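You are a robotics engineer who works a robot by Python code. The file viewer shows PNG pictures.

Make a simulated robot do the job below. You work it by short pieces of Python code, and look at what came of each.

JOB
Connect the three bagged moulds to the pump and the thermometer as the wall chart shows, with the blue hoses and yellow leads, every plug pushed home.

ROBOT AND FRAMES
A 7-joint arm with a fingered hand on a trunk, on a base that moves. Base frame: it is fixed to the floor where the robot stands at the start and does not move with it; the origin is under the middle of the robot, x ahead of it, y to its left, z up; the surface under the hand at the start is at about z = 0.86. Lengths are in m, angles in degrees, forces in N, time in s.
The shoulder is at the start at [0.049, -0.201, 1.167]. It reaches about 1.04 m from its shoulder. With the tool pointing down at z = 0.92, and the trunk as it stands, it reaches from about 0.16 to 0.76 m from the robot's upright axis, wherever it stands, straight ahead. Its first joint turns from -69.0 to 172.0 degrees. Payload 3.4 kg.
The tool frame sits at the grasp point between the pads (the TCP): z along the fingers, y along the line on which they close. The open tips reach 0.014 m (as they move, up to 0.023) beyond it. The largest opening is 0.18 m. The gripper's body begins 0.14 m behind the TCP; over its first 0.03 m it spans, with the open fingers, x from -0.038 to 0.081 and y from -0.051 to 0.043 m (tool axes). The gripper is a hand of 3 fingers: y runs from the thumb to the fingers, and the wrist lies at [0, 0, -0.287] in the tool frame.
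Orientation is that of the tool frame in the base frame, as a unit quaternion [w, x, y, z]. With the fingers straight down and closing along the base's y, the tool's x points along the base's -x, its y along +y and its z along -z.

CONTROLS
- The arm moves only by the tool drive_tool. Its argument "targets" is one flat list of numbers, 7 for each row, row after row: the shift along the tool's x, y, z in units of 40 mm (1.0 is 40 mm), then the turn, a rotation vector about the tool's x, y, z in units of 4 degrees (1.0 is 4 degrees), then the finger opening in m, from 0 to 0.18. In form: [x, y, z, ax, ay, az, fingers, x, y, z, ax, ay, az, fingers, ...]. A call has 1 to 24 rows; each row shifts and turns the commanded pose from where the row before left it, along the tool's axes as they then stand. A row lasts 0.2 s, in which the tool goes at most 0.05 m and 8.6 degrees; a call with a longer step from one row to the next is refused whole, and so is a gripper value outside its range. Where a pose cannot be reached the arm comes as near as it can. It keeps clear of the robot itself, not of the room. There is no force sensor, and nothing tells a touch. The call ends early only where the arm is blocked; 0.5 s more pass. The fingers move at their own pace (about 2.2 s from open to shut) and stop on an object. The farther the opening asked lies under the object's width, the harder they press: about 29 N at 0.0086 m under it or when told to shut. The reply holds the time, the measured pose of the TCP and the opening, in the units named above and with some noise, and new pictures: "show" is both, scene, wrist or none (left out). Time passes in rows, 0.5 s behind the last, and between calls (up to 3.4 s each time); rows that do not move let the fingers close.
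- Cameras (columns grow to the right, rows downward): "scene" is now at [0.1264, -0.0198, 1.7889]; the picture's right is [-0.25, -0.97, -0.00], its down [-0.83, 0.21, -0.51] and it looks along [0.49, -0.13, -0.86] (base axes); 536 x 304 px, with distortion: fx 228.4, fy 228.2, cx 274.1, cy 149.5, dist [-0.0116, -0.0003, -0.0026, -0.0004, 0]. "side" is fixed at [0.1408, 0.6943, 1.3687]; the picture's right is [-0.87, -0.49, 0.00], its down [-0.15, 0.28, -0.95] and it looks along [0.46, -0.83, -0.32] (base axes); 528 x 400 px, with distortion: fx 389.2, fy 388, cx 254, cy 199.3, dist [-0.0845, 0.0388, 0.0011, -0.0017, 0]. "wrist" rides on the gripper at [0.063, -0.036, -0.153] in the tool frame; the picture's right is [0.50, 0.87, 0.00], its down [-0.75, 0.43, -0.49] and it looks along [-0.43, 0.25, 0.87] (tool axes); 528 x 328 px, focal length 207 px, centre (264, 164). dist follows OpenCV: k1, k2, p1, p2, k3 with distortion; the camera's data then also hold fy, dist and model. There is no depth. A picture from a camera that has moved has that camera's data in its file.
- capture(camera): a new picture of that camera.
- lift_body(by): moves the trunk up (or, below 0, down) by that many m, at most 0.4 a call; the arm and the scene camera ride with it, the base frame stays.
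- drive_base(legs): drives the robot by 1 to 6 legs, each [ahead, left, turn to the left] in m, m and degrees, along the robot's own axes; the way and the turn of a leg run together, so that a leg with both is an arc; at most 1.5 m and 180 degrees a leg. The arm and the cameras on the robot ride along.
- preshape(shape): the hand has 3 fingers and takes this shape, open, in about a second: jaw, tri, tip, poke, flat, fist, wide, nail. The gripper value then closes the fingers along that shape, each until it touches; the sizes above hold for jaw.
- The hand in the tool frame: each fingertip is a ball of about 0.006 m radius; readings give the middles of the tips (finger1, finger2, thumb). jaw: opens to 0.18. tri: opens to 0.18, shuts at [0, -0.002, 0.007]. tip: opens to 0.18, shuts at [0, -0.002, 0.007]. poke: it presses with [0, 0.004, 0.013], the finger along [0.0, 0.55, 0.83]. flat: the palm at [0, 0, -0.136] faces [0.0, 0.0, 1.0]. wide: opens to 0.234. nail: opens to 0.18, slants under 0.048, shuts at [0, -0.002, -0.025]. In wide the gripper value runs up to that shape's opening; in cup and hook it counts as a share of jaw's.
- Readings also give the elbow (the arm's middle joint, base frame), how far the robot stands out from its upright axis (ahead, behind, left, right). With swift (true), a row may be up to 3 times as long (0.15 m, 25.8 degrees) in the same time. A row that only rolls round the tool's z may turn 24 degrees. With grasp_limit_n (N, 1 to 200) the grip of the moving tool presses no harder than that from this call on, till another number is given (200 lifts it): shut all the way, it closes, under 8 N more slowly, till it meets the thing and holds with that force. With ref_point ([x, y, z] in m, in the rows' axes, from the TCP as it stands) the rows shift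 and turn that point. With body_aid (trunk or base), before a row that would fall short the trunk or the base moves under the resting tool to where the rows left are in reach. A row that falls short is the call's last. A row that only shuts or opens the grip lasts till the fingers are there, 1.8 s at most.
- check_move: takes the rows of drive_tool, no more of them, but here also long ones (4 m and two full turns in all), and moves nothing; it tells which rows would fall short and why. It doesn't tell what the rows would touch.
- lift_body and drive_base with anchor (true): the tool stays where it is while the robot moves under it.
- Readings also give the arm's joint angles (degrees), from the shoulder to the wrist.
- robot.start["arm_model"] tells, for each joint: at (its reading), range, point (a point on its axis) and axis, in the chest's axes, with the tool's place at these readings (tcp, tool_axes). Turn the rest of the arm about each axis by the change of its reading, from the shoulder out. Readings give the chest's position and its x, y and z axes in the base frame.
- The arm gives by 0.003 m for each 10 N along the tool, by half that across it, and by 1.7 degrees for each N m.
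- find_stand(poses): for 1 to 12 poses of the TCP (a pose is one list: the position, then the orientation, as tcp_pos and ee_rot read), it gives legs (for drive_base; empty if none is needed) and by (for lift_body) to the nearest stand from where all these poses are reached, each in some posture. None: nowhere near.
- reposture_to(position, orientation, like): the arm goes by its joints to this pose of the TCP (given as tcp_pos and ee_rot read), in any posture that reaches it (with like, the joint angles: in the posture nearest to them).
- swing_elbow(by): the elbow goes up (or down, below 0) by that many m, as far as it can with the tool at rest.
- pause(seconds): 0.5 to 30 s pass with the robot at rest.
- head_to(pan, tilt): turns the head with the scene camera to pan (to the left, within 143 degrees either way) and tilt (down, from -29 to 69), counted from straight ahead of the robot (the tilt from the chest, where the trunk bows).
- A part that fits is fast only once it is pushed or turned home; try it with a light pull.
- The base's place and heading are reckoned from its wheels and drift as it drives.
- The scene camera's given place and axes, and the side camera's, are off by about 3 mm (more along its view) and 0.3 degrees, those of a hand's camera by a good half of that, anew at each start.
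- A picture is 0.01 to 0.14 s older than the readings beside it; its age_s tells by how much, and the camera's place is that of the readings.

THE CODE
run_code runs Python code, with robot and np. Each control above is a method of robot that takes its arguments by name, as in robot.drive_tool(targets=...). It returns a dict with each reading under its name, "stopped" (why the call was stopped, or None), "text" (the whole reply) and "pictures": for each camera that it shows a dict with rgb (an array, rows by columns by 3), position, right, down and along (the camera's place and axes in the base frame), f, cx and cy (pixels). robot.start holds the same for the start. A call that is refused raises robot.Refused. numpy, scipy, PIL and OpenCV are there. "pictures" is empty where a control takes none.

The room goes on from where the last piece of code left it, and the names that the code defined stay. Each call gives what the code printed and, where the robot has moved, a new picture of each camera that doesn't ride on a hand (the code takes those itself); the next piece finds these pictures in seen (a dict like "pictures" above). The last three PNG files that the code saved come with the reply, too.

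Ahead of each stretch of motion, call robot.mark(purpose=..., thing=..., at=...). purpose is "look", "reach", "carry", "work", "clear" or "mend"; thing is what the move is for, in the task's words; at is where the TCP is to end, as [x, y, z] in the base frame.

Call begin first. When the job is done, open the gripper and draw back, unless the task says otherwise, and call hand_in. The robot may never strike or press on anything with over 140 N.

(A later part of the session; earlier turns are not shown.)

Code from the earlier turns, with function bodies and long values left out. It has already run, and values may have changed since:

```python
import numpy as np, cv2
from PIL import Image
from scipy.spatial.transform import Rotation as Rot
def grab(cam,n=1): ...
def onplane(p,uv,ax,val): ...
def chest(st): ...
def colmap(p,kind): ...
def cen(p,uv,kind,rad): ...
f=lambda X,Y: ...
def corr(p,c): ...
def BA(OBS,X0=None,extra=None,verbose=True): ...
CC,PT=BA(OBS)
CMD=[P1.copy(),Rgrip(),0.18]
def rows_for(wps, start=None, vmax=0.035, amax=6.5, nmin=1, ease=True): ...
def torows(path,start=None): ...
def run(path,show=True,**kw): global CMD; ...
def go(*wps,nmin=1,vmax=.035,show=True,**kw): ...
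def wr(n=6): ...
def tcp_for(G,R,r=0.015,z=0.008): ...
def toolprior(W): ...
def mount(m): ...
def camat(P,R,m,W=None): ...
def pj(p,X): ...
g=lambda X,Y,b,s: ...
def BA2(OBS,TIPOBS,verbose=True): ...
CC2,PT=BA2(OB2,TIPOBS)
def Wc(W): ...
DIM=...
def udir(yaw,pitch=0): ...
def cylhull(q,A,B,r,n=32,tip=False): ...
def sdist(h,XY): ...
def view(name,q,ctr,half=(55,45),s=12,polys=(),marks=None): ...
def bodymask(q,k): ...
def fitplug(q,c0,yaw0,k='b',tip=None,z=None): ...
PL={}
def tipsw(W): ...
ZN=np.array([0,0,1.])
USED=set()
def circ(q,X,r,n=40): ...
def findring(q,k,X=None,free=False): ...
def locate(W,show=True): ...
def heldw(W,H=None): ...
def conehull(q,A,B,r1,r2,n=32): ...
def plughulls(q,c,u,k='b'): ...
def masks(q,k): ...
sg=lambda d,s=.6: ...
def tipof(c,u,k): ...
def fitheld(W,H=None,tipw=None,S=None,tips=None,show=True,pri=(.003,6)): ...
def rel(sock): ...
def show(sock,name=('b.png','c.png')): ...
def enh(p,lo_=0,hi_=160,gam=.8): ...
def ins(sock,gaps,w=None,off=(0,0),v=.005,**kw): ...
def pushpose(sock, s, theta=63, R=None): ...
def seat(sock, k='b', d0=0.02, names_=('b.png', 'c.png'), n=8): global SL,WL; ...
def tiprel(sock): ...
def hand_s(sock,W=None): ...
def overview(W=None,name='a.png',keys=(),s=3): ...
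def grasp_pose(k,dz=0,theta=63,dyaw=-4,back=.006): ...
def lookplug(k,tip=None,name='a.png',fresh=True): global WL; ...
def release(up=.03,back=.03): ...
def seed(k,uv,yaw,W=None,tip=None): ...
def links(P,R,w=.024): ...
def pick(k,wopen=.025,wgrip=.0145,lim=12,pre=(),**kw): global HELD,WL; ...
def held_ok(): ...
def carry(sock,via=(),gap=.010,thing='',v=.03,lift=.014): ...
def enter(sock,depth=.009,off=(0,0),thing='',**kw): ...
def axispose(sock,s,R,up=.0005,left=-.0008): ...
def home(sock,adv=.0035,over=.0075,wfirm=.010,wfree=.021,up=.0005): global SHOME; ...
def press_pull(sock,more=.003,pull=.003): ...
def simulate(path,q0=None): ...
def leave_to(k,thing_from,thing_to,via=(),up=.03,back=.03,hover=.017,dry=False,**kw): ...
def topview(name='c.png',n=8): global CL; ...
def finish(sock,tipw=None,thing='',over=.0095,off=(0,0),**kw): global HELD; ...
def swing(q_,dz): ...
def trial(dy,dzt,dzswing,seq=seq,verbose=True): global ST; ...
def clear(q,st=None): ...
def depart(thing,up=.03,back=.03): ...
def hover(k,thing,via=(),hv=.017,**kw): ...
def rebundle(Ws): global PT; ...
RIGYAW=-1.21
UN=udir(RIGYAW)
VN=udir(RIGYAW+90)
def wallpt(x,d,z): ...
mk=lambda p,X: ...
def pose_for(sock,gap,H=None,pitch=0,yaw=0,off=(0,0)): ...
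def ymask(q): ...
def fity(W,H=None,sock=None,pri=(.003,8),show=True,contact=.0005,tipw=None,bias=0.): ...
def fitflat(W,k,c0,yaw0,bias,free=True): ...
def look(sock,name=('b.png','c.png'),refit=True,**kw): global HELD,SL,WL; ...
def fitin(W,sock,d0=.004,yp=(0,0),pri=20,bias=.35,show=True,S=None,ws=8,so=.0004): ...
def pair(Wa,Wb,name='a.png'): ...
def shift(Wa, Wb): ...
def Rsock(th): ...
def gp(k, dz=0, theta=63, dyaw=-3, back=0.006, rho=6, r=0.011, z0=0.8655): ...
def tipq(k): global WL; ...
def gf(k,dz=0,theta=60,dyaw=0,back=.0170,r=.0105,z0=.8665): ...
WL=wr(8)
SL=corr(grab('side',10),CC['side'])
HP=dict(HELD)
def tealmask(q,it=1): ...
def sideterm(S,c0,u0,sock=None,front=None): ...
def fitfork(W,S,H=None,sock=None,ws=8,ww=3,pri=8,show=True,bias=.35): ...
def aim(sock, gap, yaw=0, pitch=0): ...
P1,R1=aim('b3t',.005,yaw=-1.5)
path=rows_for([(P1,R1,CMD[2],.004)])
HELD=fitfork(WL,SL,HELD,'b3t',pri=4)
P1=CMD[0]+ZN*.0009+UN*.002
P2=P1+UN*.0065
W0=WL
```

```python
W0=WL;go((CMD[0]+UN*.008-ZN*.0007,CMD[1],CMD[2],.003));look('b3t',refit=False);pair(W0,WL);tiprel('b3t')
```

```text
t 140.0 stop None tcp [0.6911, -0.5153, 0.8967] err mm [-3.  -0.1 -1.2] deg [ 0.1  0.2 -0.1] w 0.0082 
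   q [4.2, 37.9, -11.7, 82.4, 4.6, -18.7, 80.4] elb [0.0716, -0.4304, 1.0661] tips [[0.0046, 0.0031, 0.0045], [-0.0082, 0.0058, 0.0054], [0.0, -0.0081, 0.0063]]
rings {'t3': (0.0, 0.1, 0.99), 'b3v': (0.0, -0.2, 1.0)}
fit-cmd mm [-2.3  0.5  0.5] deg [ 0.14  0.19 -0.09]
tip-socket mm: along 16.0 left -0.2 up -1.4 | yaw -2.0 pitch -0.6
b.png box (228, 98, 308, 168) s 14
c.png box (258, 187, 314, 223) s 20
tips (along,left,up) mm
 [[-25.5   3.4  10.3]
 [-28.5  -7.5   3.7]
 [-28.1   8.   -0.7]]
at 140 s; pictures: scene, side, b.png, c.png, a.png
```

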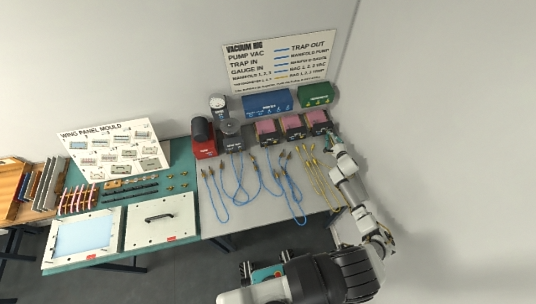

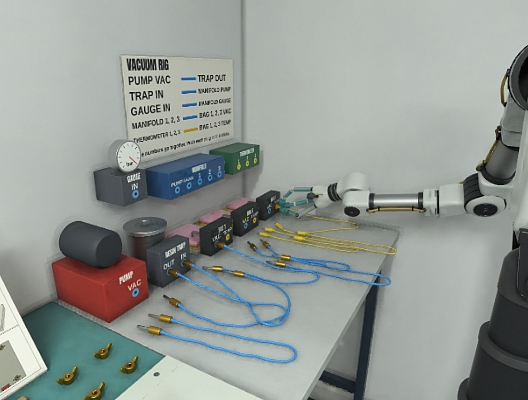

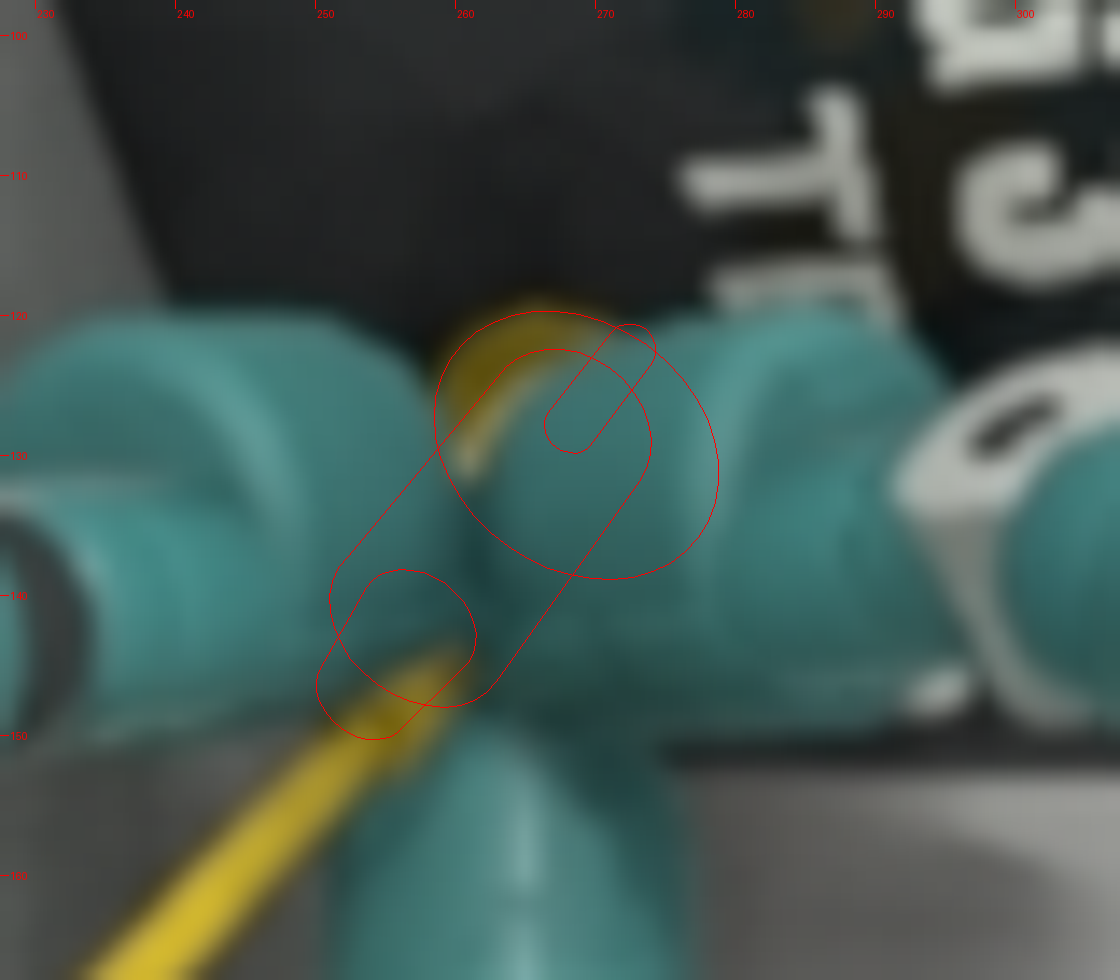

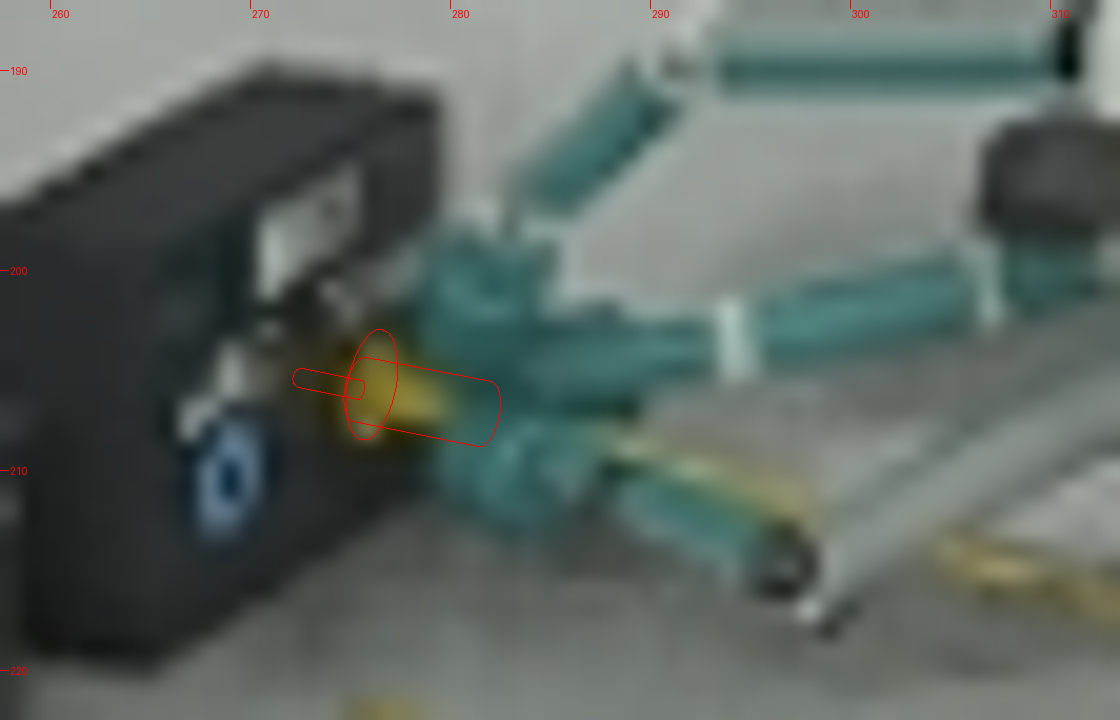

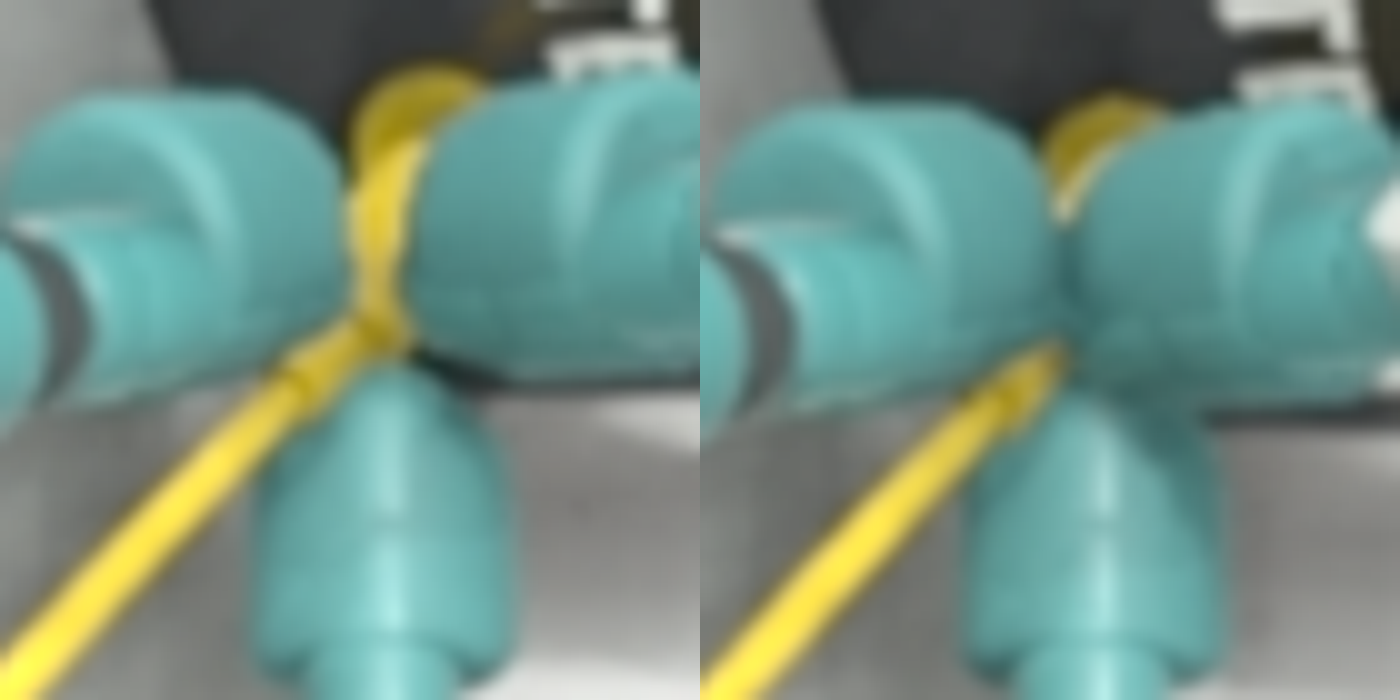

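```python
def bootview(sock,Ws,name='a.png',k='y'):
    D=DIM[k];M=Image.new('RGB',(700*len(Ws),700))
    for i,W in enumerate(Ws):
        q=Wc(W);c=PT[sock]-UN*(D['L']/2);uv=pj(q,c-UN*.012)[0]
        im=view('t.png',enh(q,0,200),uv,(25,25),14,polys=plughulls(q,c,UN,k)[::2]);M.paste(im,(i*700,0))
    M.save(name)
W0=WL;s0=hand_s('b3t');go((CMD[0]+UN*.0035,CMD[1],CMD[2],.002));WL=wr(8);locate(WL);print('hand moved',hand_s('b3t')-s0);tiprel('b3t');bootview('b3t',[W0,WL])
```

```text
t 140.8 stop None tcp [0.6915, -0.5152, 0.8969] err mm [-6.1  0.1 -1. ] deg [ 0.2  0.3 -0.3] w 0.008 
   q [4.4, 37.9, -11.9, 82.3, 4.7, -18.9, 80.3] elb [0.0773, -0.4329, 1.0637] tips [[0.0036, 0.0018, 0.0052], [-0.0087, 0.0066, 0.0069], [0.0, -0.0081, 0.0063]]
rings {'t3': (0.0, 0.0, 0.99), 'b3v': (0.1, -0.1, 1.0)}
fit-cmd mm [-5.5  0.7  0.8] deg [ 0.17  0.28 -0.16]
hand moved 0.3028128362526843
tips (along,left,up) mm
 [[-25.2   3.7   8.8]
 [-26.9  -8.4   3.5]
 [-27.8   8.2  -0.5]]
t.png box (233, 119, 283, 169) s 14
t.png box (232, 119, 282, 169) s 14
at 141 s; pictures: scene, side, t.png, a.png
```

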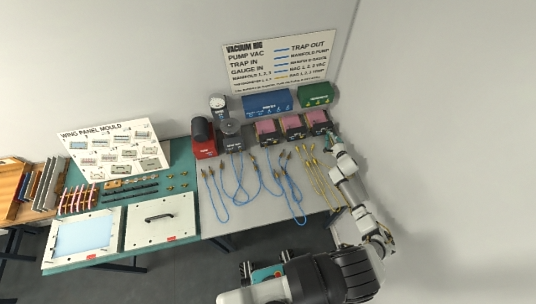

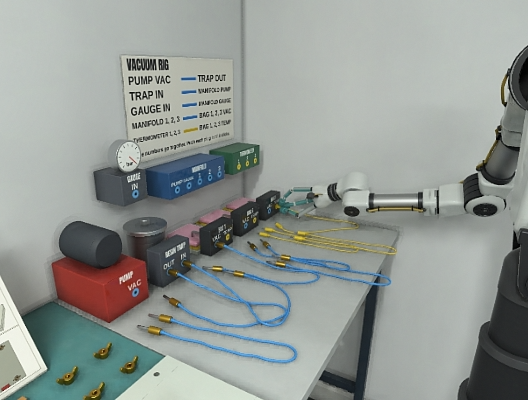

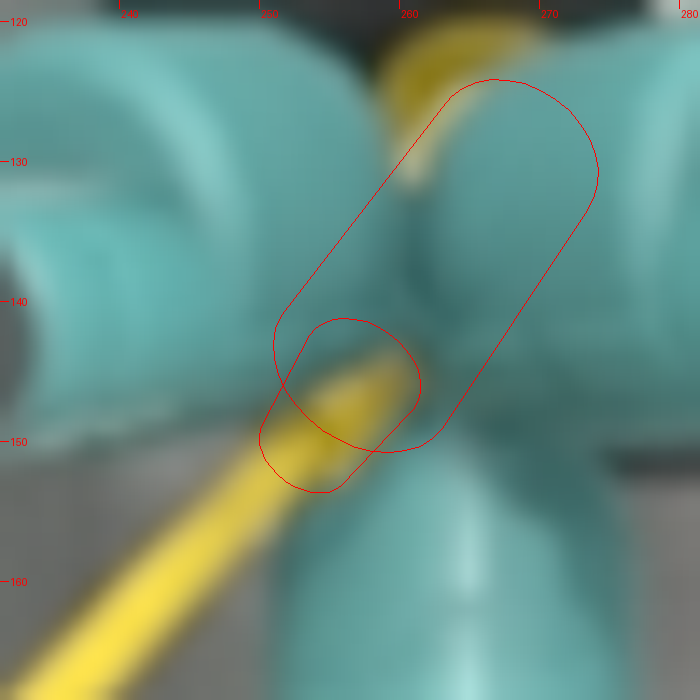

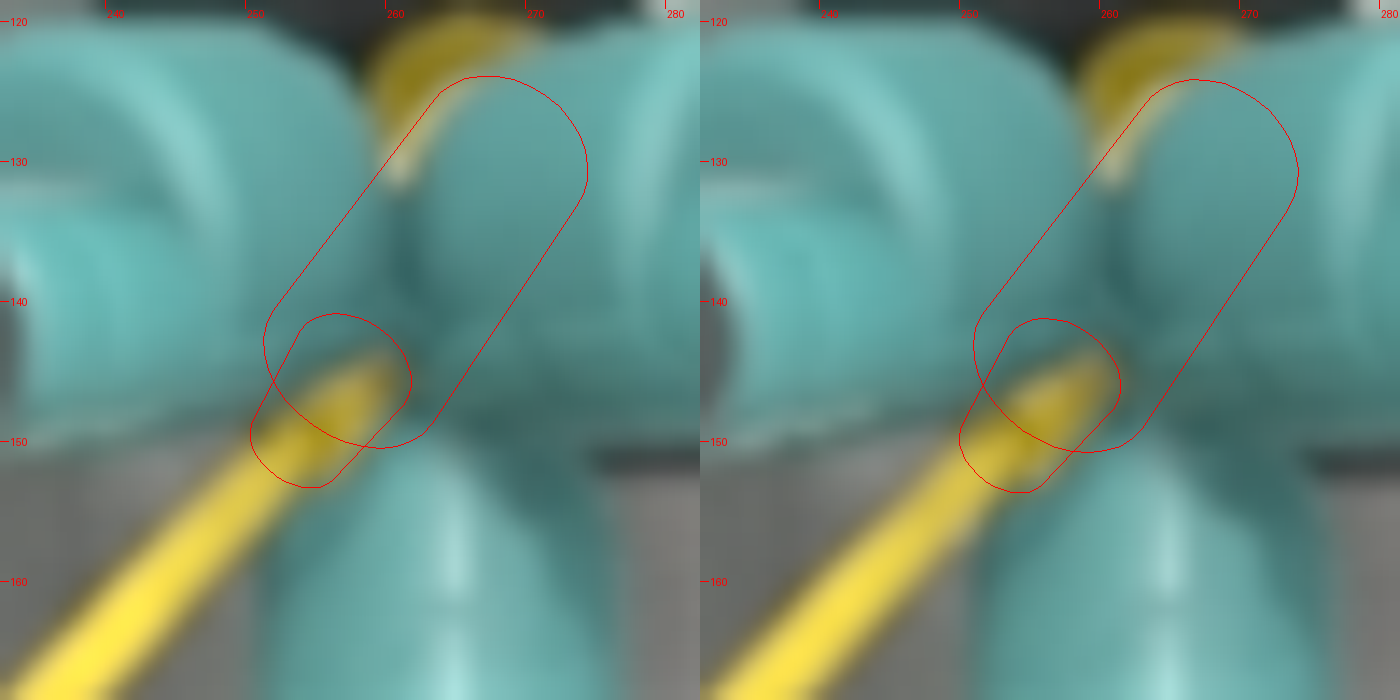

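```python
W0=WL;s0=hand_s('b3t');go((CMD[0]-UN*.0095,CMD[1],CMD[2],.005));WL=wr(8);locate(WL);print('hand moved',hand_s('b3t')-s0);W1=WL
b=depart('yellow lead, plug for BAG 3 TEMP')
o=seat('b3t','y',d0=.0137);bootview('b3t',[W1,WL])
```

```text
t 142.1 stop None tcp [0.6899, -0.5143, 0.8977] err mm [ 1.8  0.8 -0.2] deg [ 0.1 -0.   0.1] w 0.0048 
   q [3.4, 37.9, -11.1, 83.2, 4.4, -18.7, 80.4] elb [0.0669, -0.4328, 1.0617] tips [[0.0047, 0.0024, 0.0051], [-0.0069, 0.0072, 0.0078], [0.0001, -0.0067, 0.007]]
rings {'t3': (0.0, 0.2, 1.0), 'b3v': (-0.1, -0.1, 1.01)}
fit-cmd mm [2.  0.7 0.9] deg [ 0.18 -0.08  0.03]
hand moved -1.9359091424383905
rings {'t3': (0.1, 0.2, 0.99), 'b3v': (-0.1, -0.1, 1.01)}
fit-cmd mm [1.7 0.8 1. ] deg [ 0.2  -0.1   0.09]
depth mm wrist 0.0 side 19.5 | tips along [-20.5 -31.4 -31.4]
b.png box (212, 106, 302, 182) s 12
c.png box (258, 187, 314, 223) s 18
t.png box (233, 118, 283, 168) s 14
t.png box (233, 118, 283, 168) s 14
at 143 s; pictures: scene, side, c.png, t.png, a.png
```

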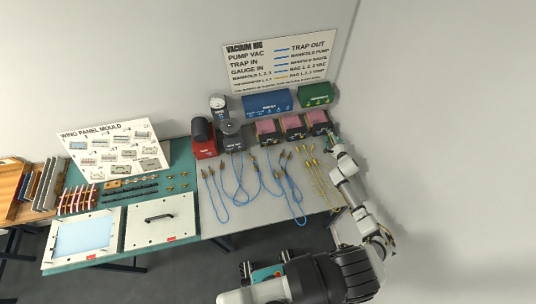

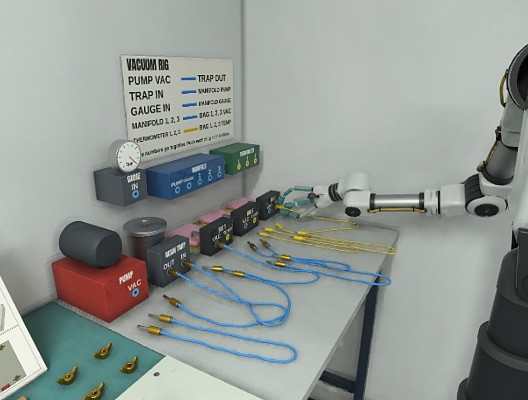

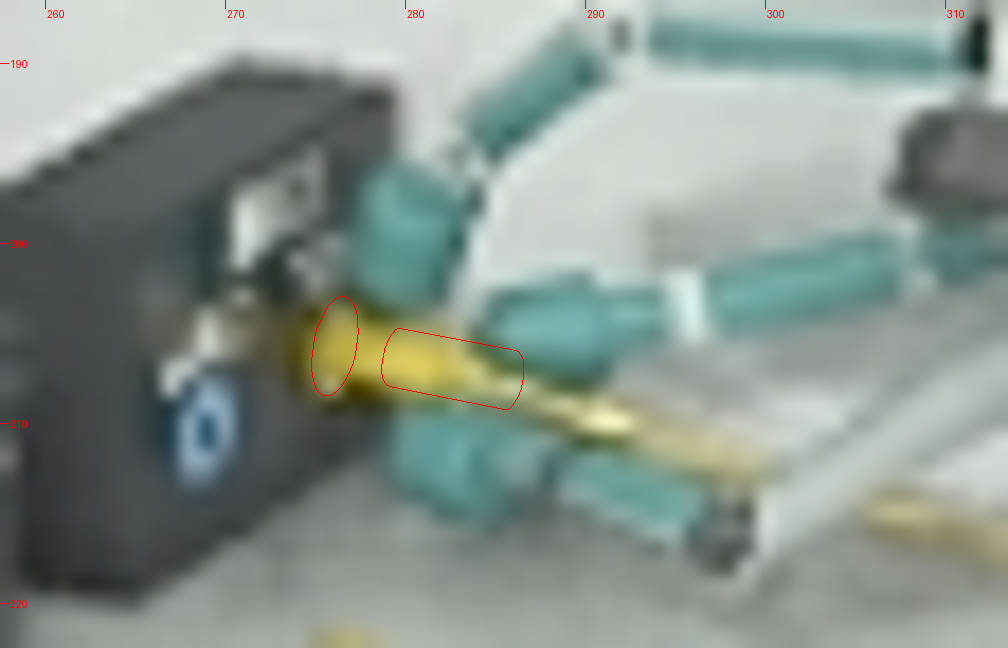

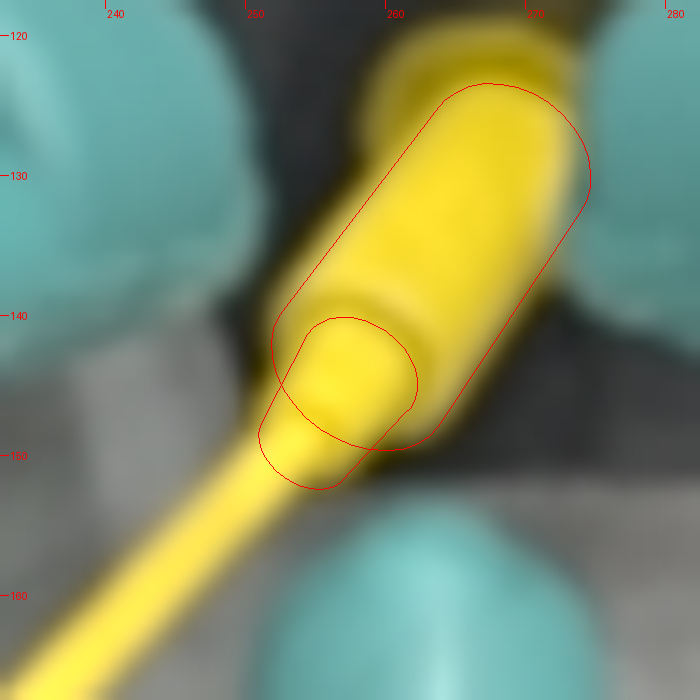

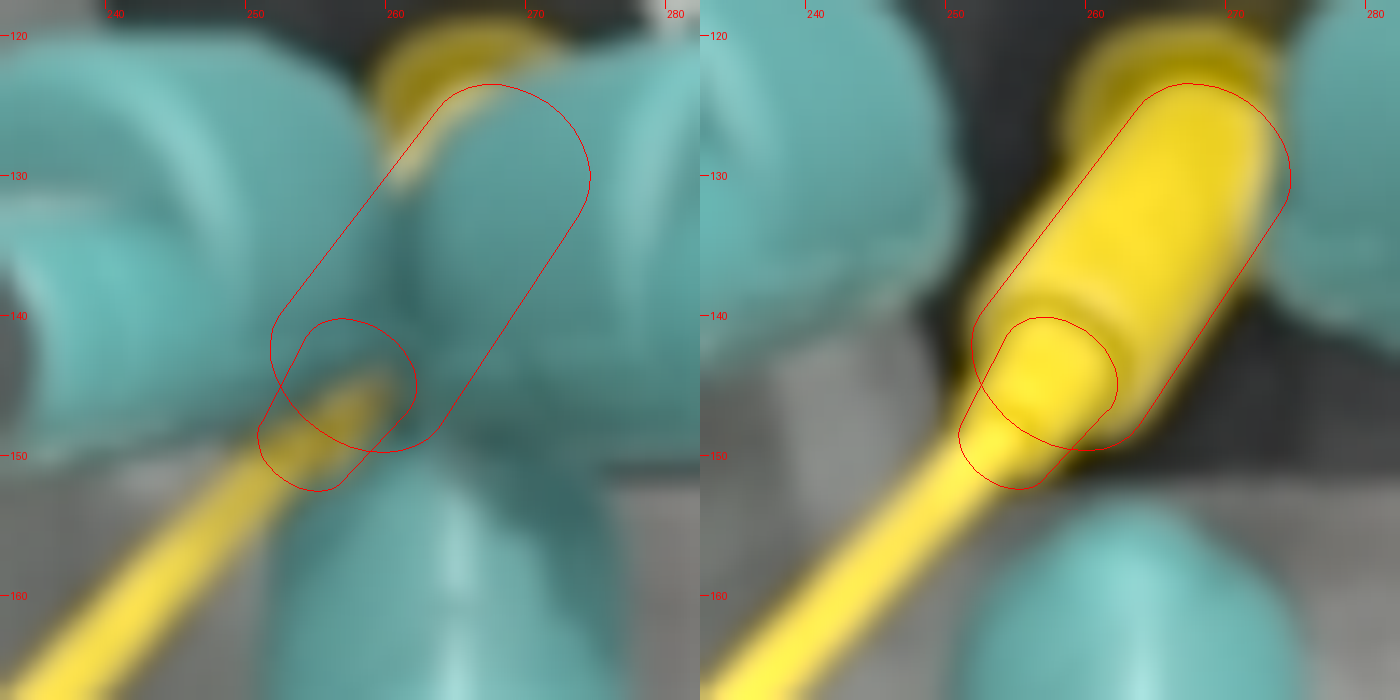

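```python
def hoverf(k,thing,via=(),hv=.018,w=.020,**kw):
    Pg,Rg=gf(k,dz=hv,**kw);path=rows_for(list(via)+[(Pg+[0,0,.018],Rg,w),(Pg,Rg,w,.015)])
    qs_=simulate(path);cs=[clear(x) for x in qs_];print('predicted',cs[-1],'min y',min(c_['ymin'] for c_ in cs),'max j7',max(x[6] for x in qs_).round())
    if min(c_['ymin'] for c_ in cs)<-.562 or min(c_['low'] for c_ in cs)<.015: print('NOT SAFE');return False
    robot.mark(purpose='reach',thing=thing,at=gf(k,**kw)[0].tolist());run(path);lookplug(k)
    if k[0] in 'GHI':
        x,e=fitflat(WL,k,*PL[k],.35);print('flat fit',x,e);PL[k]=(np.array([x[0],x[1],.866]),x[2]-x[3]*.4)
    overview(name='b.png',keys=[k]);return True
hoverf('I0','yellow lead, plug for THERMOMETER 3',via=b,theta=55)
```

```text
predicted {'low': 0.1, 'ymin': -0.311, 'elbow': array([ 0.11, -0.2 ,  0.99]), 'q': array([  9.,  -1.,  -0.,  90., -39., -58., 108.])} min y -0.547 max j7 108.0
t 146.2 stop None tcp [0.6456, -0.3954, 0.8933] err mm [-0.5  0.7  0.9] deg [0.1 0.1 0.1] w 0.0194 
   q [8.9, 0.9, -2.2, 90.5, -38.0, -58.8, 109.5] elb [0.1113, -0.2058, 0.9921] tips [[0.0145, 0.0077, 0.006], [-0.0135, 0.008, 0.0068], [-0.0006, -0.0167, 0.007]]
I0 (array([ 0.6611, -0.4081,  0.866 ]), np.float64(-35.359524490589955)) moved mm [-1.5 -0.6  0. ]
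a.png box (203, 90, 313, 174) s 11
flat fit [  0.6609  -0.4076 -36.0204   1.3045] 0.1069917613776948
b.png box (0, 0, 528, 328) s 3
at 146 s; pictures: scene, side, a.png, b.png
```

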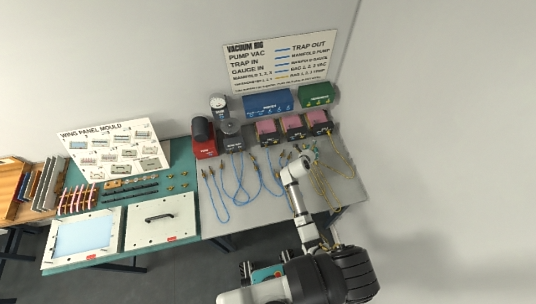

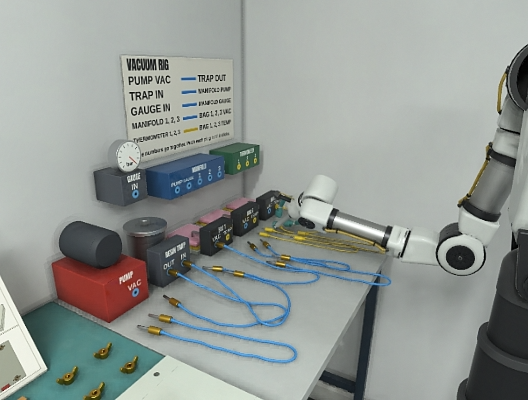

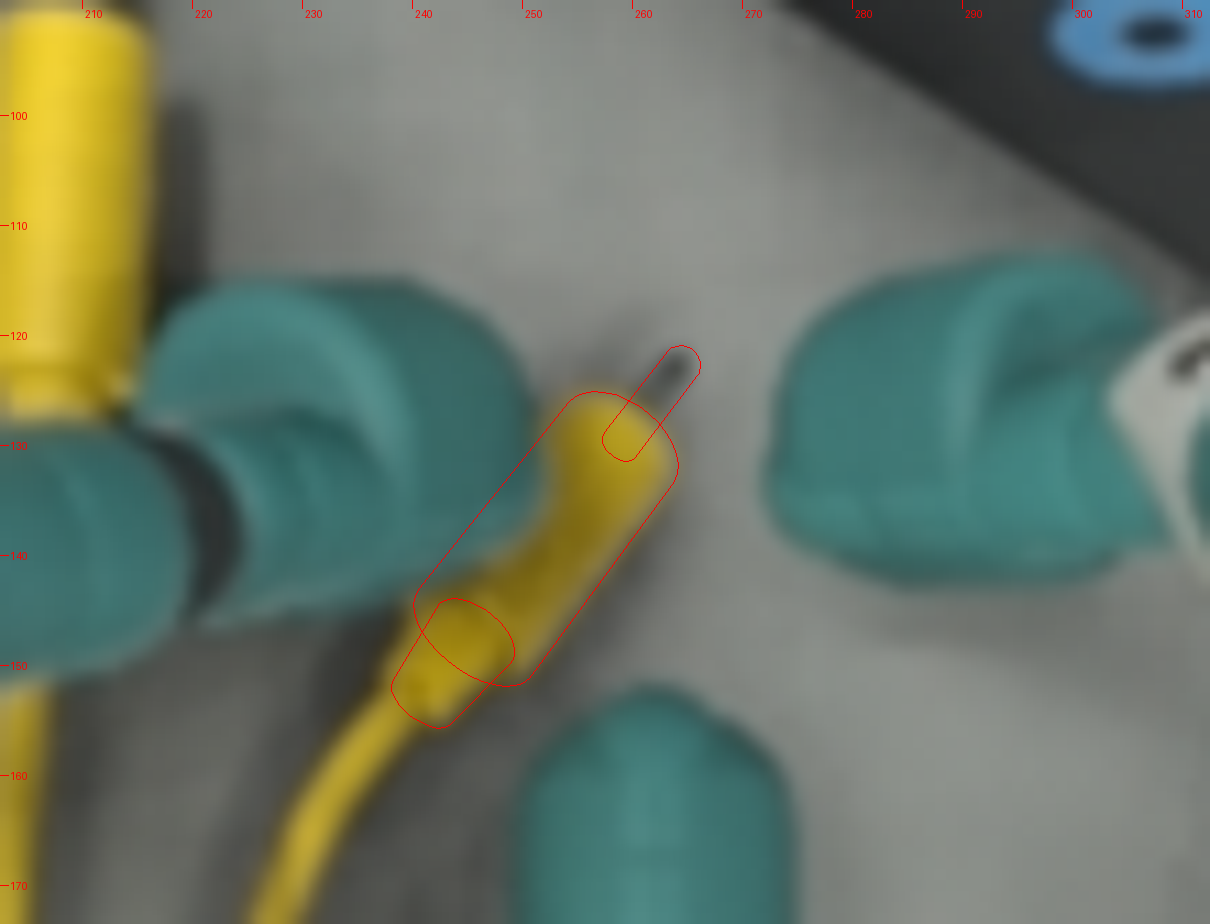

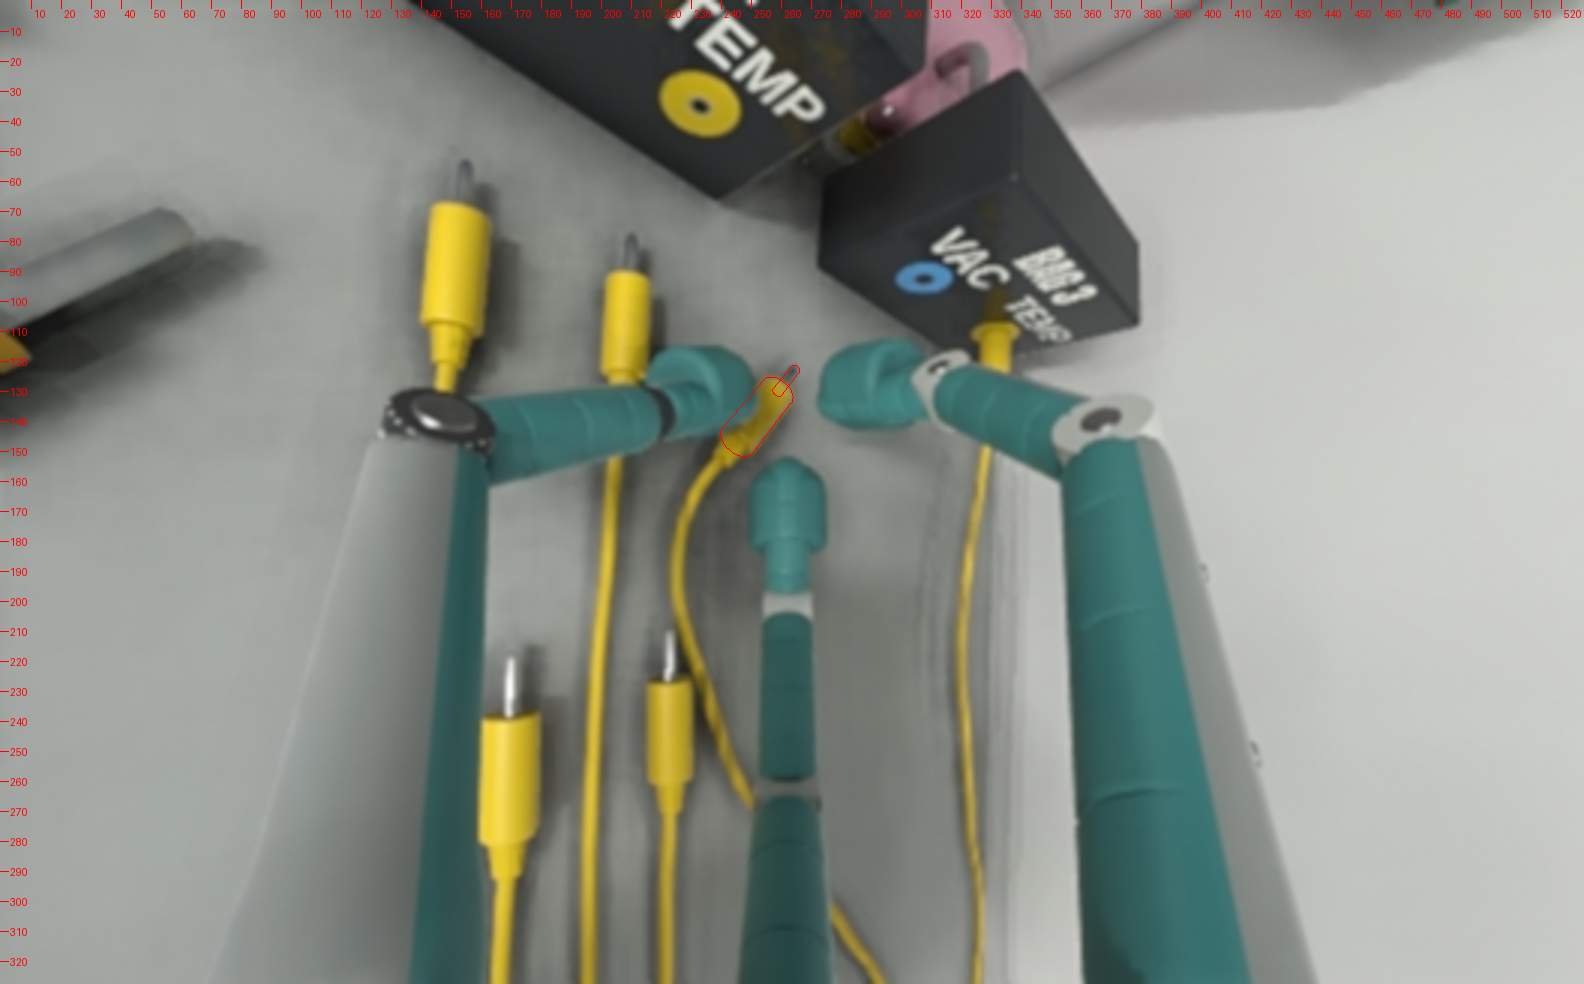

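```python
def pickf(k,wopen=.016,wgrip=.006,lim=8,pre=(),fwd=.002,**kw):
    global HELD,WL,HP
    kk='y' if k[0] in 'GHI' else 'b';Pg,Rg=gf(k,**kw);c,yaw=PL[k];u=udir(yaw)
    r=run(rows_for(list(pre)+[(Pg+[0,0,.001],Rg,wopen,.007)]),grasp_limit_n=lim)
    if r['tcp_pos'][2]-Pg[2]>.0045: print('hand stands high');tipq(k);return False
    run([(Pg,Rg,wgrip)]*2);tipq(k)
    P,R=WL['fit'];HELD=dict(c=R.T@(c+u*fwd-P),u=R.T@u,k=kk);HP=dict(HELD);print('held c',(HELD['c']*1e3).round(1),HELD['u'].round(3));return True
PL['I0']=(PL['I0'][0],-37.5);print(WL['fit'][0]-CMD[0])
pickf('I0',theta=55)
```

```text
[0.0005 0.0017 0.0014]
t 147.5 stop None tcp [0.6455, -0.3965, 0.8769] err mm [1.4 0.1 1.5] deg [ 0.2  0.1 -0.1] w 0.0167 
   q [7.8, 1.5, -2.0, 89.4, -37.2, -56.1, 109.6] elb [0.1006, -0.21, 0.9927] tips [[0.0117, 0.0067, 0.0063], [-0.0117, 0.0074, 0.0073], [0.0, -0.0143, 0.0072]]
t 148.6 stop None tcp [0.6448, -0.3955, 0.8751] err mm [0.7 1.1 0.7] deg [ 0.2  0.1 -0.1] w 0.0068 
   q [7.7, 1.5, -2.0, 89.2, -37.2, -55.9, 109.6] elb [0.1035, -0.2131, 0.9931] tips [[0.0054, 0.0034, 0.0067], [-0.0068, 0.0056, 0.0065], [0.0003, -0.0074, 0.0074]]
rings {'b3v': (0.3, -0.0, 1.01), 'b2t': (-0.1, 0.0, 1.0)}
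fit-cmd mm [0.7 1.5 1.4] deg [ 0.18  0.08 -0.03]
along [-11.3 -16.9 -16.4] left [-0.2 -8.2  6.6] z [877.2 869.5 868.7]
a.png box (225, 100, 305, 170) s 12
held c [ 4.2  2.5 24. ] [0.499 0.288 0.817]
at 149 s; pictures: scene, side, a.png
```

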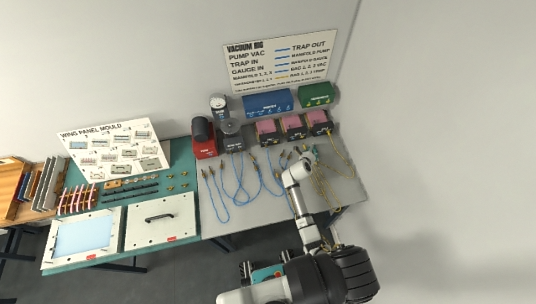

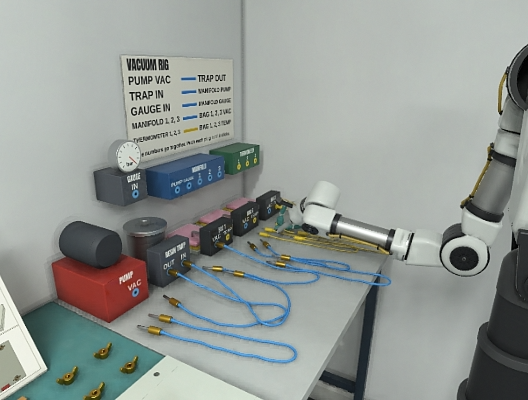

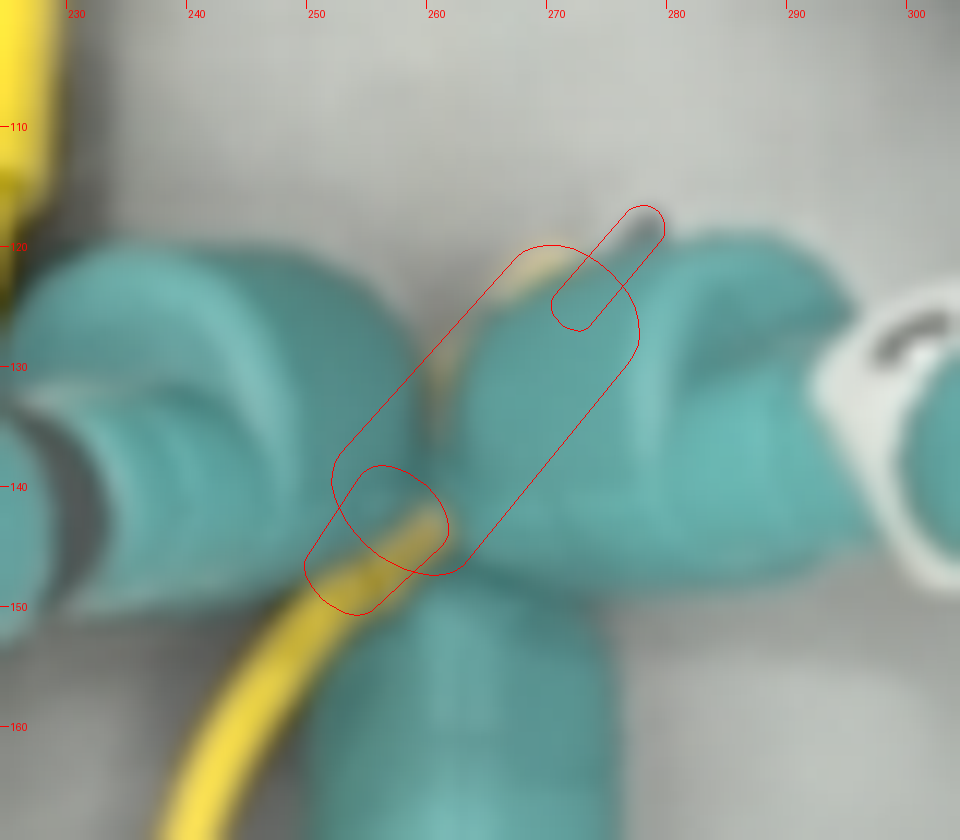

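```python
u=udir(-37.5);P1=CMD[0]-ZN*.0018+u*.0005;Rg=CMD[1]
run([(CMD[0],Rg,.012),(P1,Rg,.012),(P1,Rg,.012),(P1,Rg,.006),(P1,Rg,.006)]);tipq('I0')
P,R=WL['fit'];HELD=dict(c=R.T@(PL['I0'][0]+u*.001-P),u=R.T@u,k='y');HP=dict(HELD);print(HELD)
```

```text
t 150.7 stop None tcp [0.6455, -0.3959, 0.8751] err mm [1.  1.  2.5] deg [0.2 0.1 0. ] w 0.0088 
   q [7.7, 1.5, -1.9, 89.0, -37.4, -55.6, 109.8] elb [0.1035, -0.2131, 0.9931] tips [[0.0068, 0.004, 0.006], [-0.0065, 0.0056, 0.0059], [0.0007, -0.0079, 0.0056]]
rings {'b3v': (0.3, 0.1, 1.02), 'b2t': (-0.2, -0.0, 1.0)}
fit-cmd mm [0.5 1.6 2.6] deg [0.11 0.08 0.07]
along [-10.7 -16.9 -17.5] left [ 0.1 -8.   7.3] z [878.2 869.5 869.3]
a.png box (225, 100, 305, 170) s 12
{'c': array([0.0039, 0.0024, 0.0226]), 'u': array([0.4978, 0.2887, 0.8178]), 'k': 'y'}
at 151 s; pictures: scene, side, a.png
```

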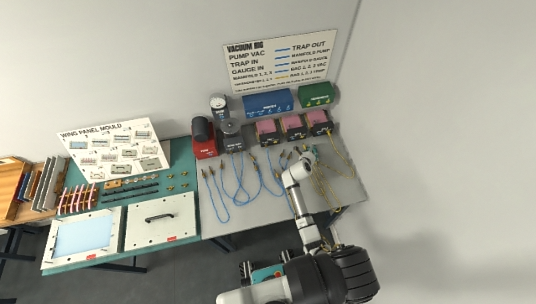

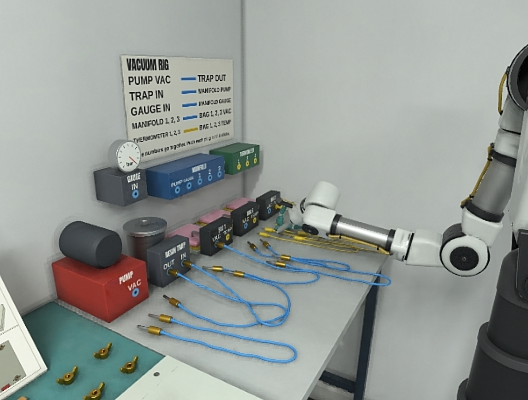

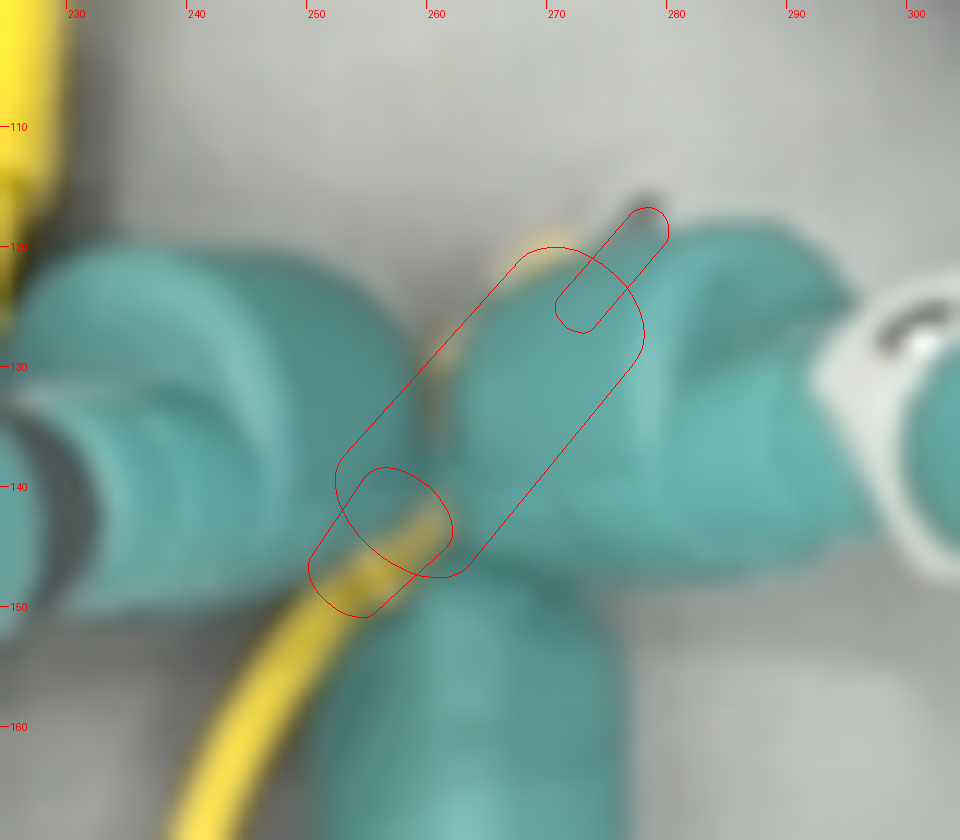

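```python
robot.mark(purpose='carry',thing='yellow lead, plug for THERMOMETER 3',at=pose_for('t3',.01)[0].tolist())
go((CMD[0]+[0,0,.008],CMD[1],CMD[2],.004),(CMD[0]+[.002,-.004,.024],CMD[1],CMD[2],.008))
WL=wr(8);q=locate(WL);SL=corr(grab('side',10),CC['side']);cw,uw=heldw(WL)
view('a.png',enh(q,0,200),(265,135),(40,35),14,polys=plughulls(q,cw,uw,'y'));view('b.png',enh(SL,0,220),pj(SL,cw)[0],(28,18),20,polys=plughulls(SL,cw,uw,'y'))
```

```text
t 152.3 stop None tcp [0.6485, -0.4001, 0.898] err mm [2.  0.8 1.4] deg [0.3 0.1 0.1] w 0.0046 
   q [8.5, 2.2, -2.3, 91.9, -35.2, -58.9, 107.4] elb [0.1081, -0.2162, 0.9917] tips [[0.0072, 0.0041, 0.0074], [-0.0083, 0.0032, 0.0064], [-0.001, -0.0087, 0.0081]]
rings {'b3v': (0.2, 0.1, 1.02), 'b2t': (-0.3, 0.0, 1.0)}
fit-cmd mm [0.4 1.5 0.6] deg [0.21 0.09 0.12]
a.png box (225, 100, 305, 170) s 14
b.png box (250, 200, 306, 236) s 20
at 152 s; pictures: scene, side, a.png, b.png
```

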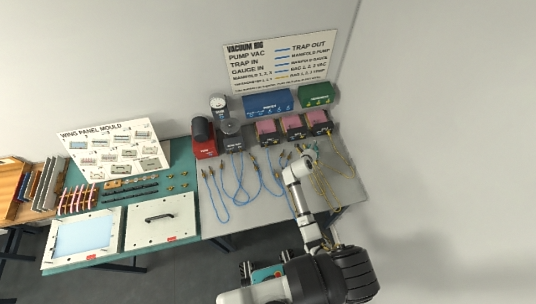

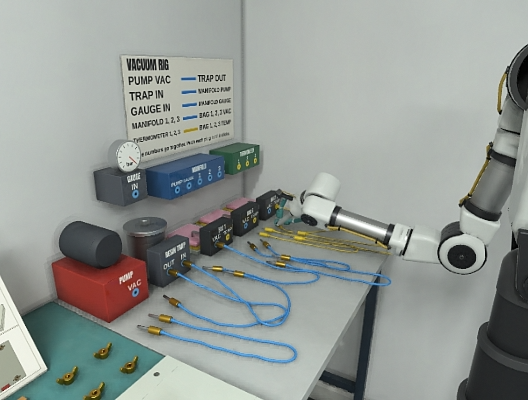

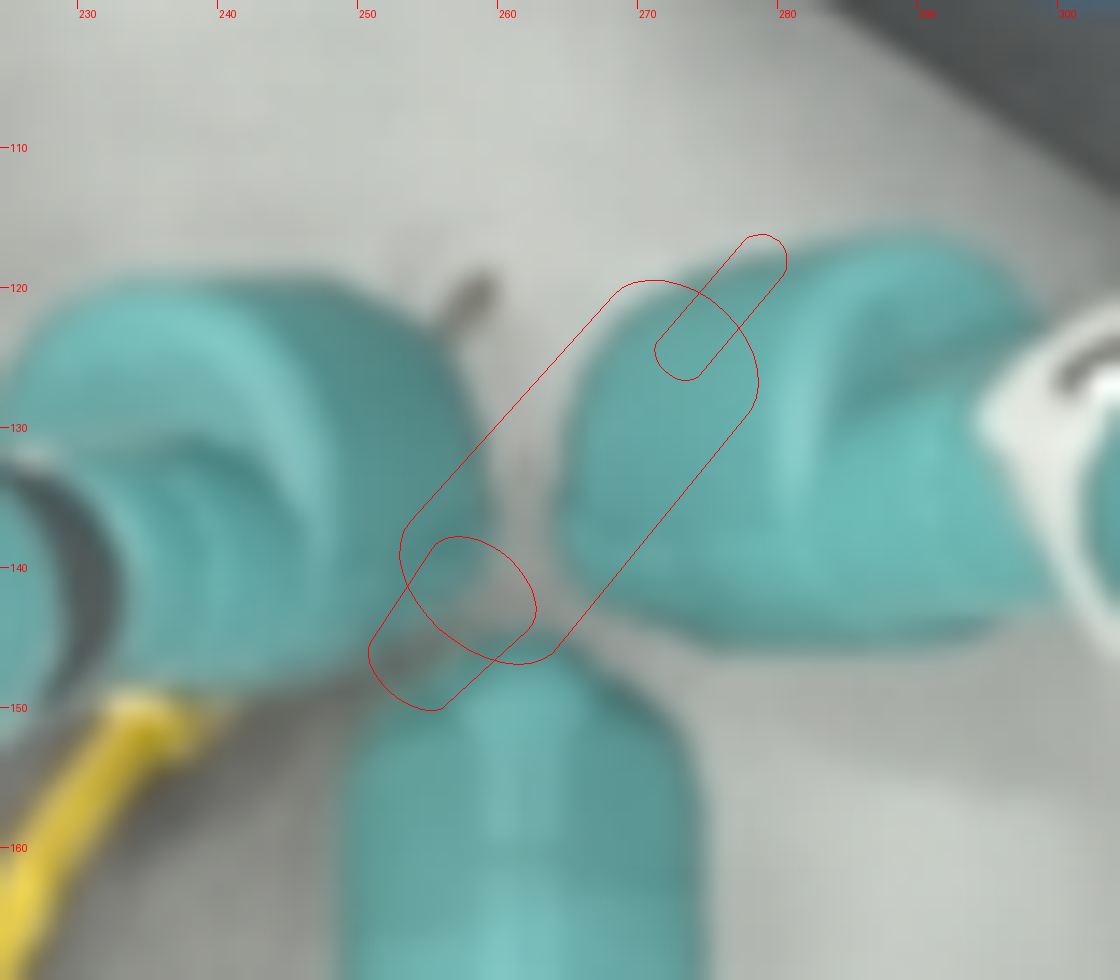

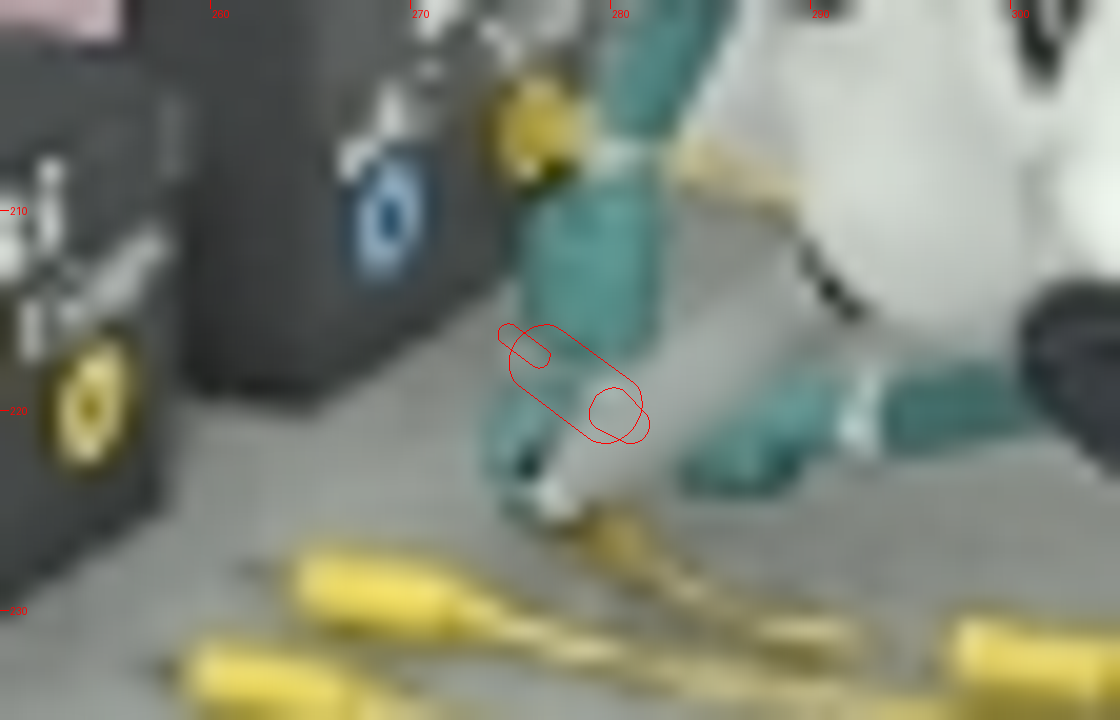

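```python
q=Wc(WL);pt=onplane(q,(258.8,120.3),2,.866);pb=onplane(q,(235.5,151),2,.866);d=pt-pb;yw=np.degrees(np.arctan2(d[1],d[0]));PL['I0']=(pt-udir(yw)*.0255,yw);print(PL['I0'],np.linalg.norm(d))
Pg,Rg=gf('I0',dz=.012,theta=59);robot.mark(purpose='mend',thing='yellow lead, plug for THERMOMETER 3',at=gf('I0',theta=59)[0].tolist())
go((Pg,Rg,.020,.006));lookplug('I0');x,e=fitflat(WL,'I0',*PL['I0'],.35);print('flat fit',x,e,WL['fit'][0]-CMD[0])
```

```text
(array([ 0.6627, -0.4078,  0.866 ]), np.float64(-32.35123234402068)) 0.04593768855710117
t 153.4 stop None tcp [0.6451, -0.3968, 0.8873] err mm [0.7 1.1 1.1] deg [0.1 0.1 0.1] w 0.0188 
   q [4.4, 4.2, -2.8, 92.1, -36.0, -50.1, 108.5] elb [0.0786, -0.2274, 0.9876] tips [[0.0137, 0.0081, 0.0072], [-0.0143, 0.0081, 0.0066], [0.0001, -0.0166, 0.0074]]
I0 (array([ 0.6636, -0.409 ,  0.866 ]), np.float64(-29.96956478309449)) moved mm [ 0.9 -1.2  0. ]
a.png box (207, 88, 317, 172) s 11
flat fit [  0.6635  -0.4084 -32.0902  -0.7149] 0.10783044990458229 [0.0007 0.0019 0.0014]
at 153 s; pictures: scene, side, a.png
```

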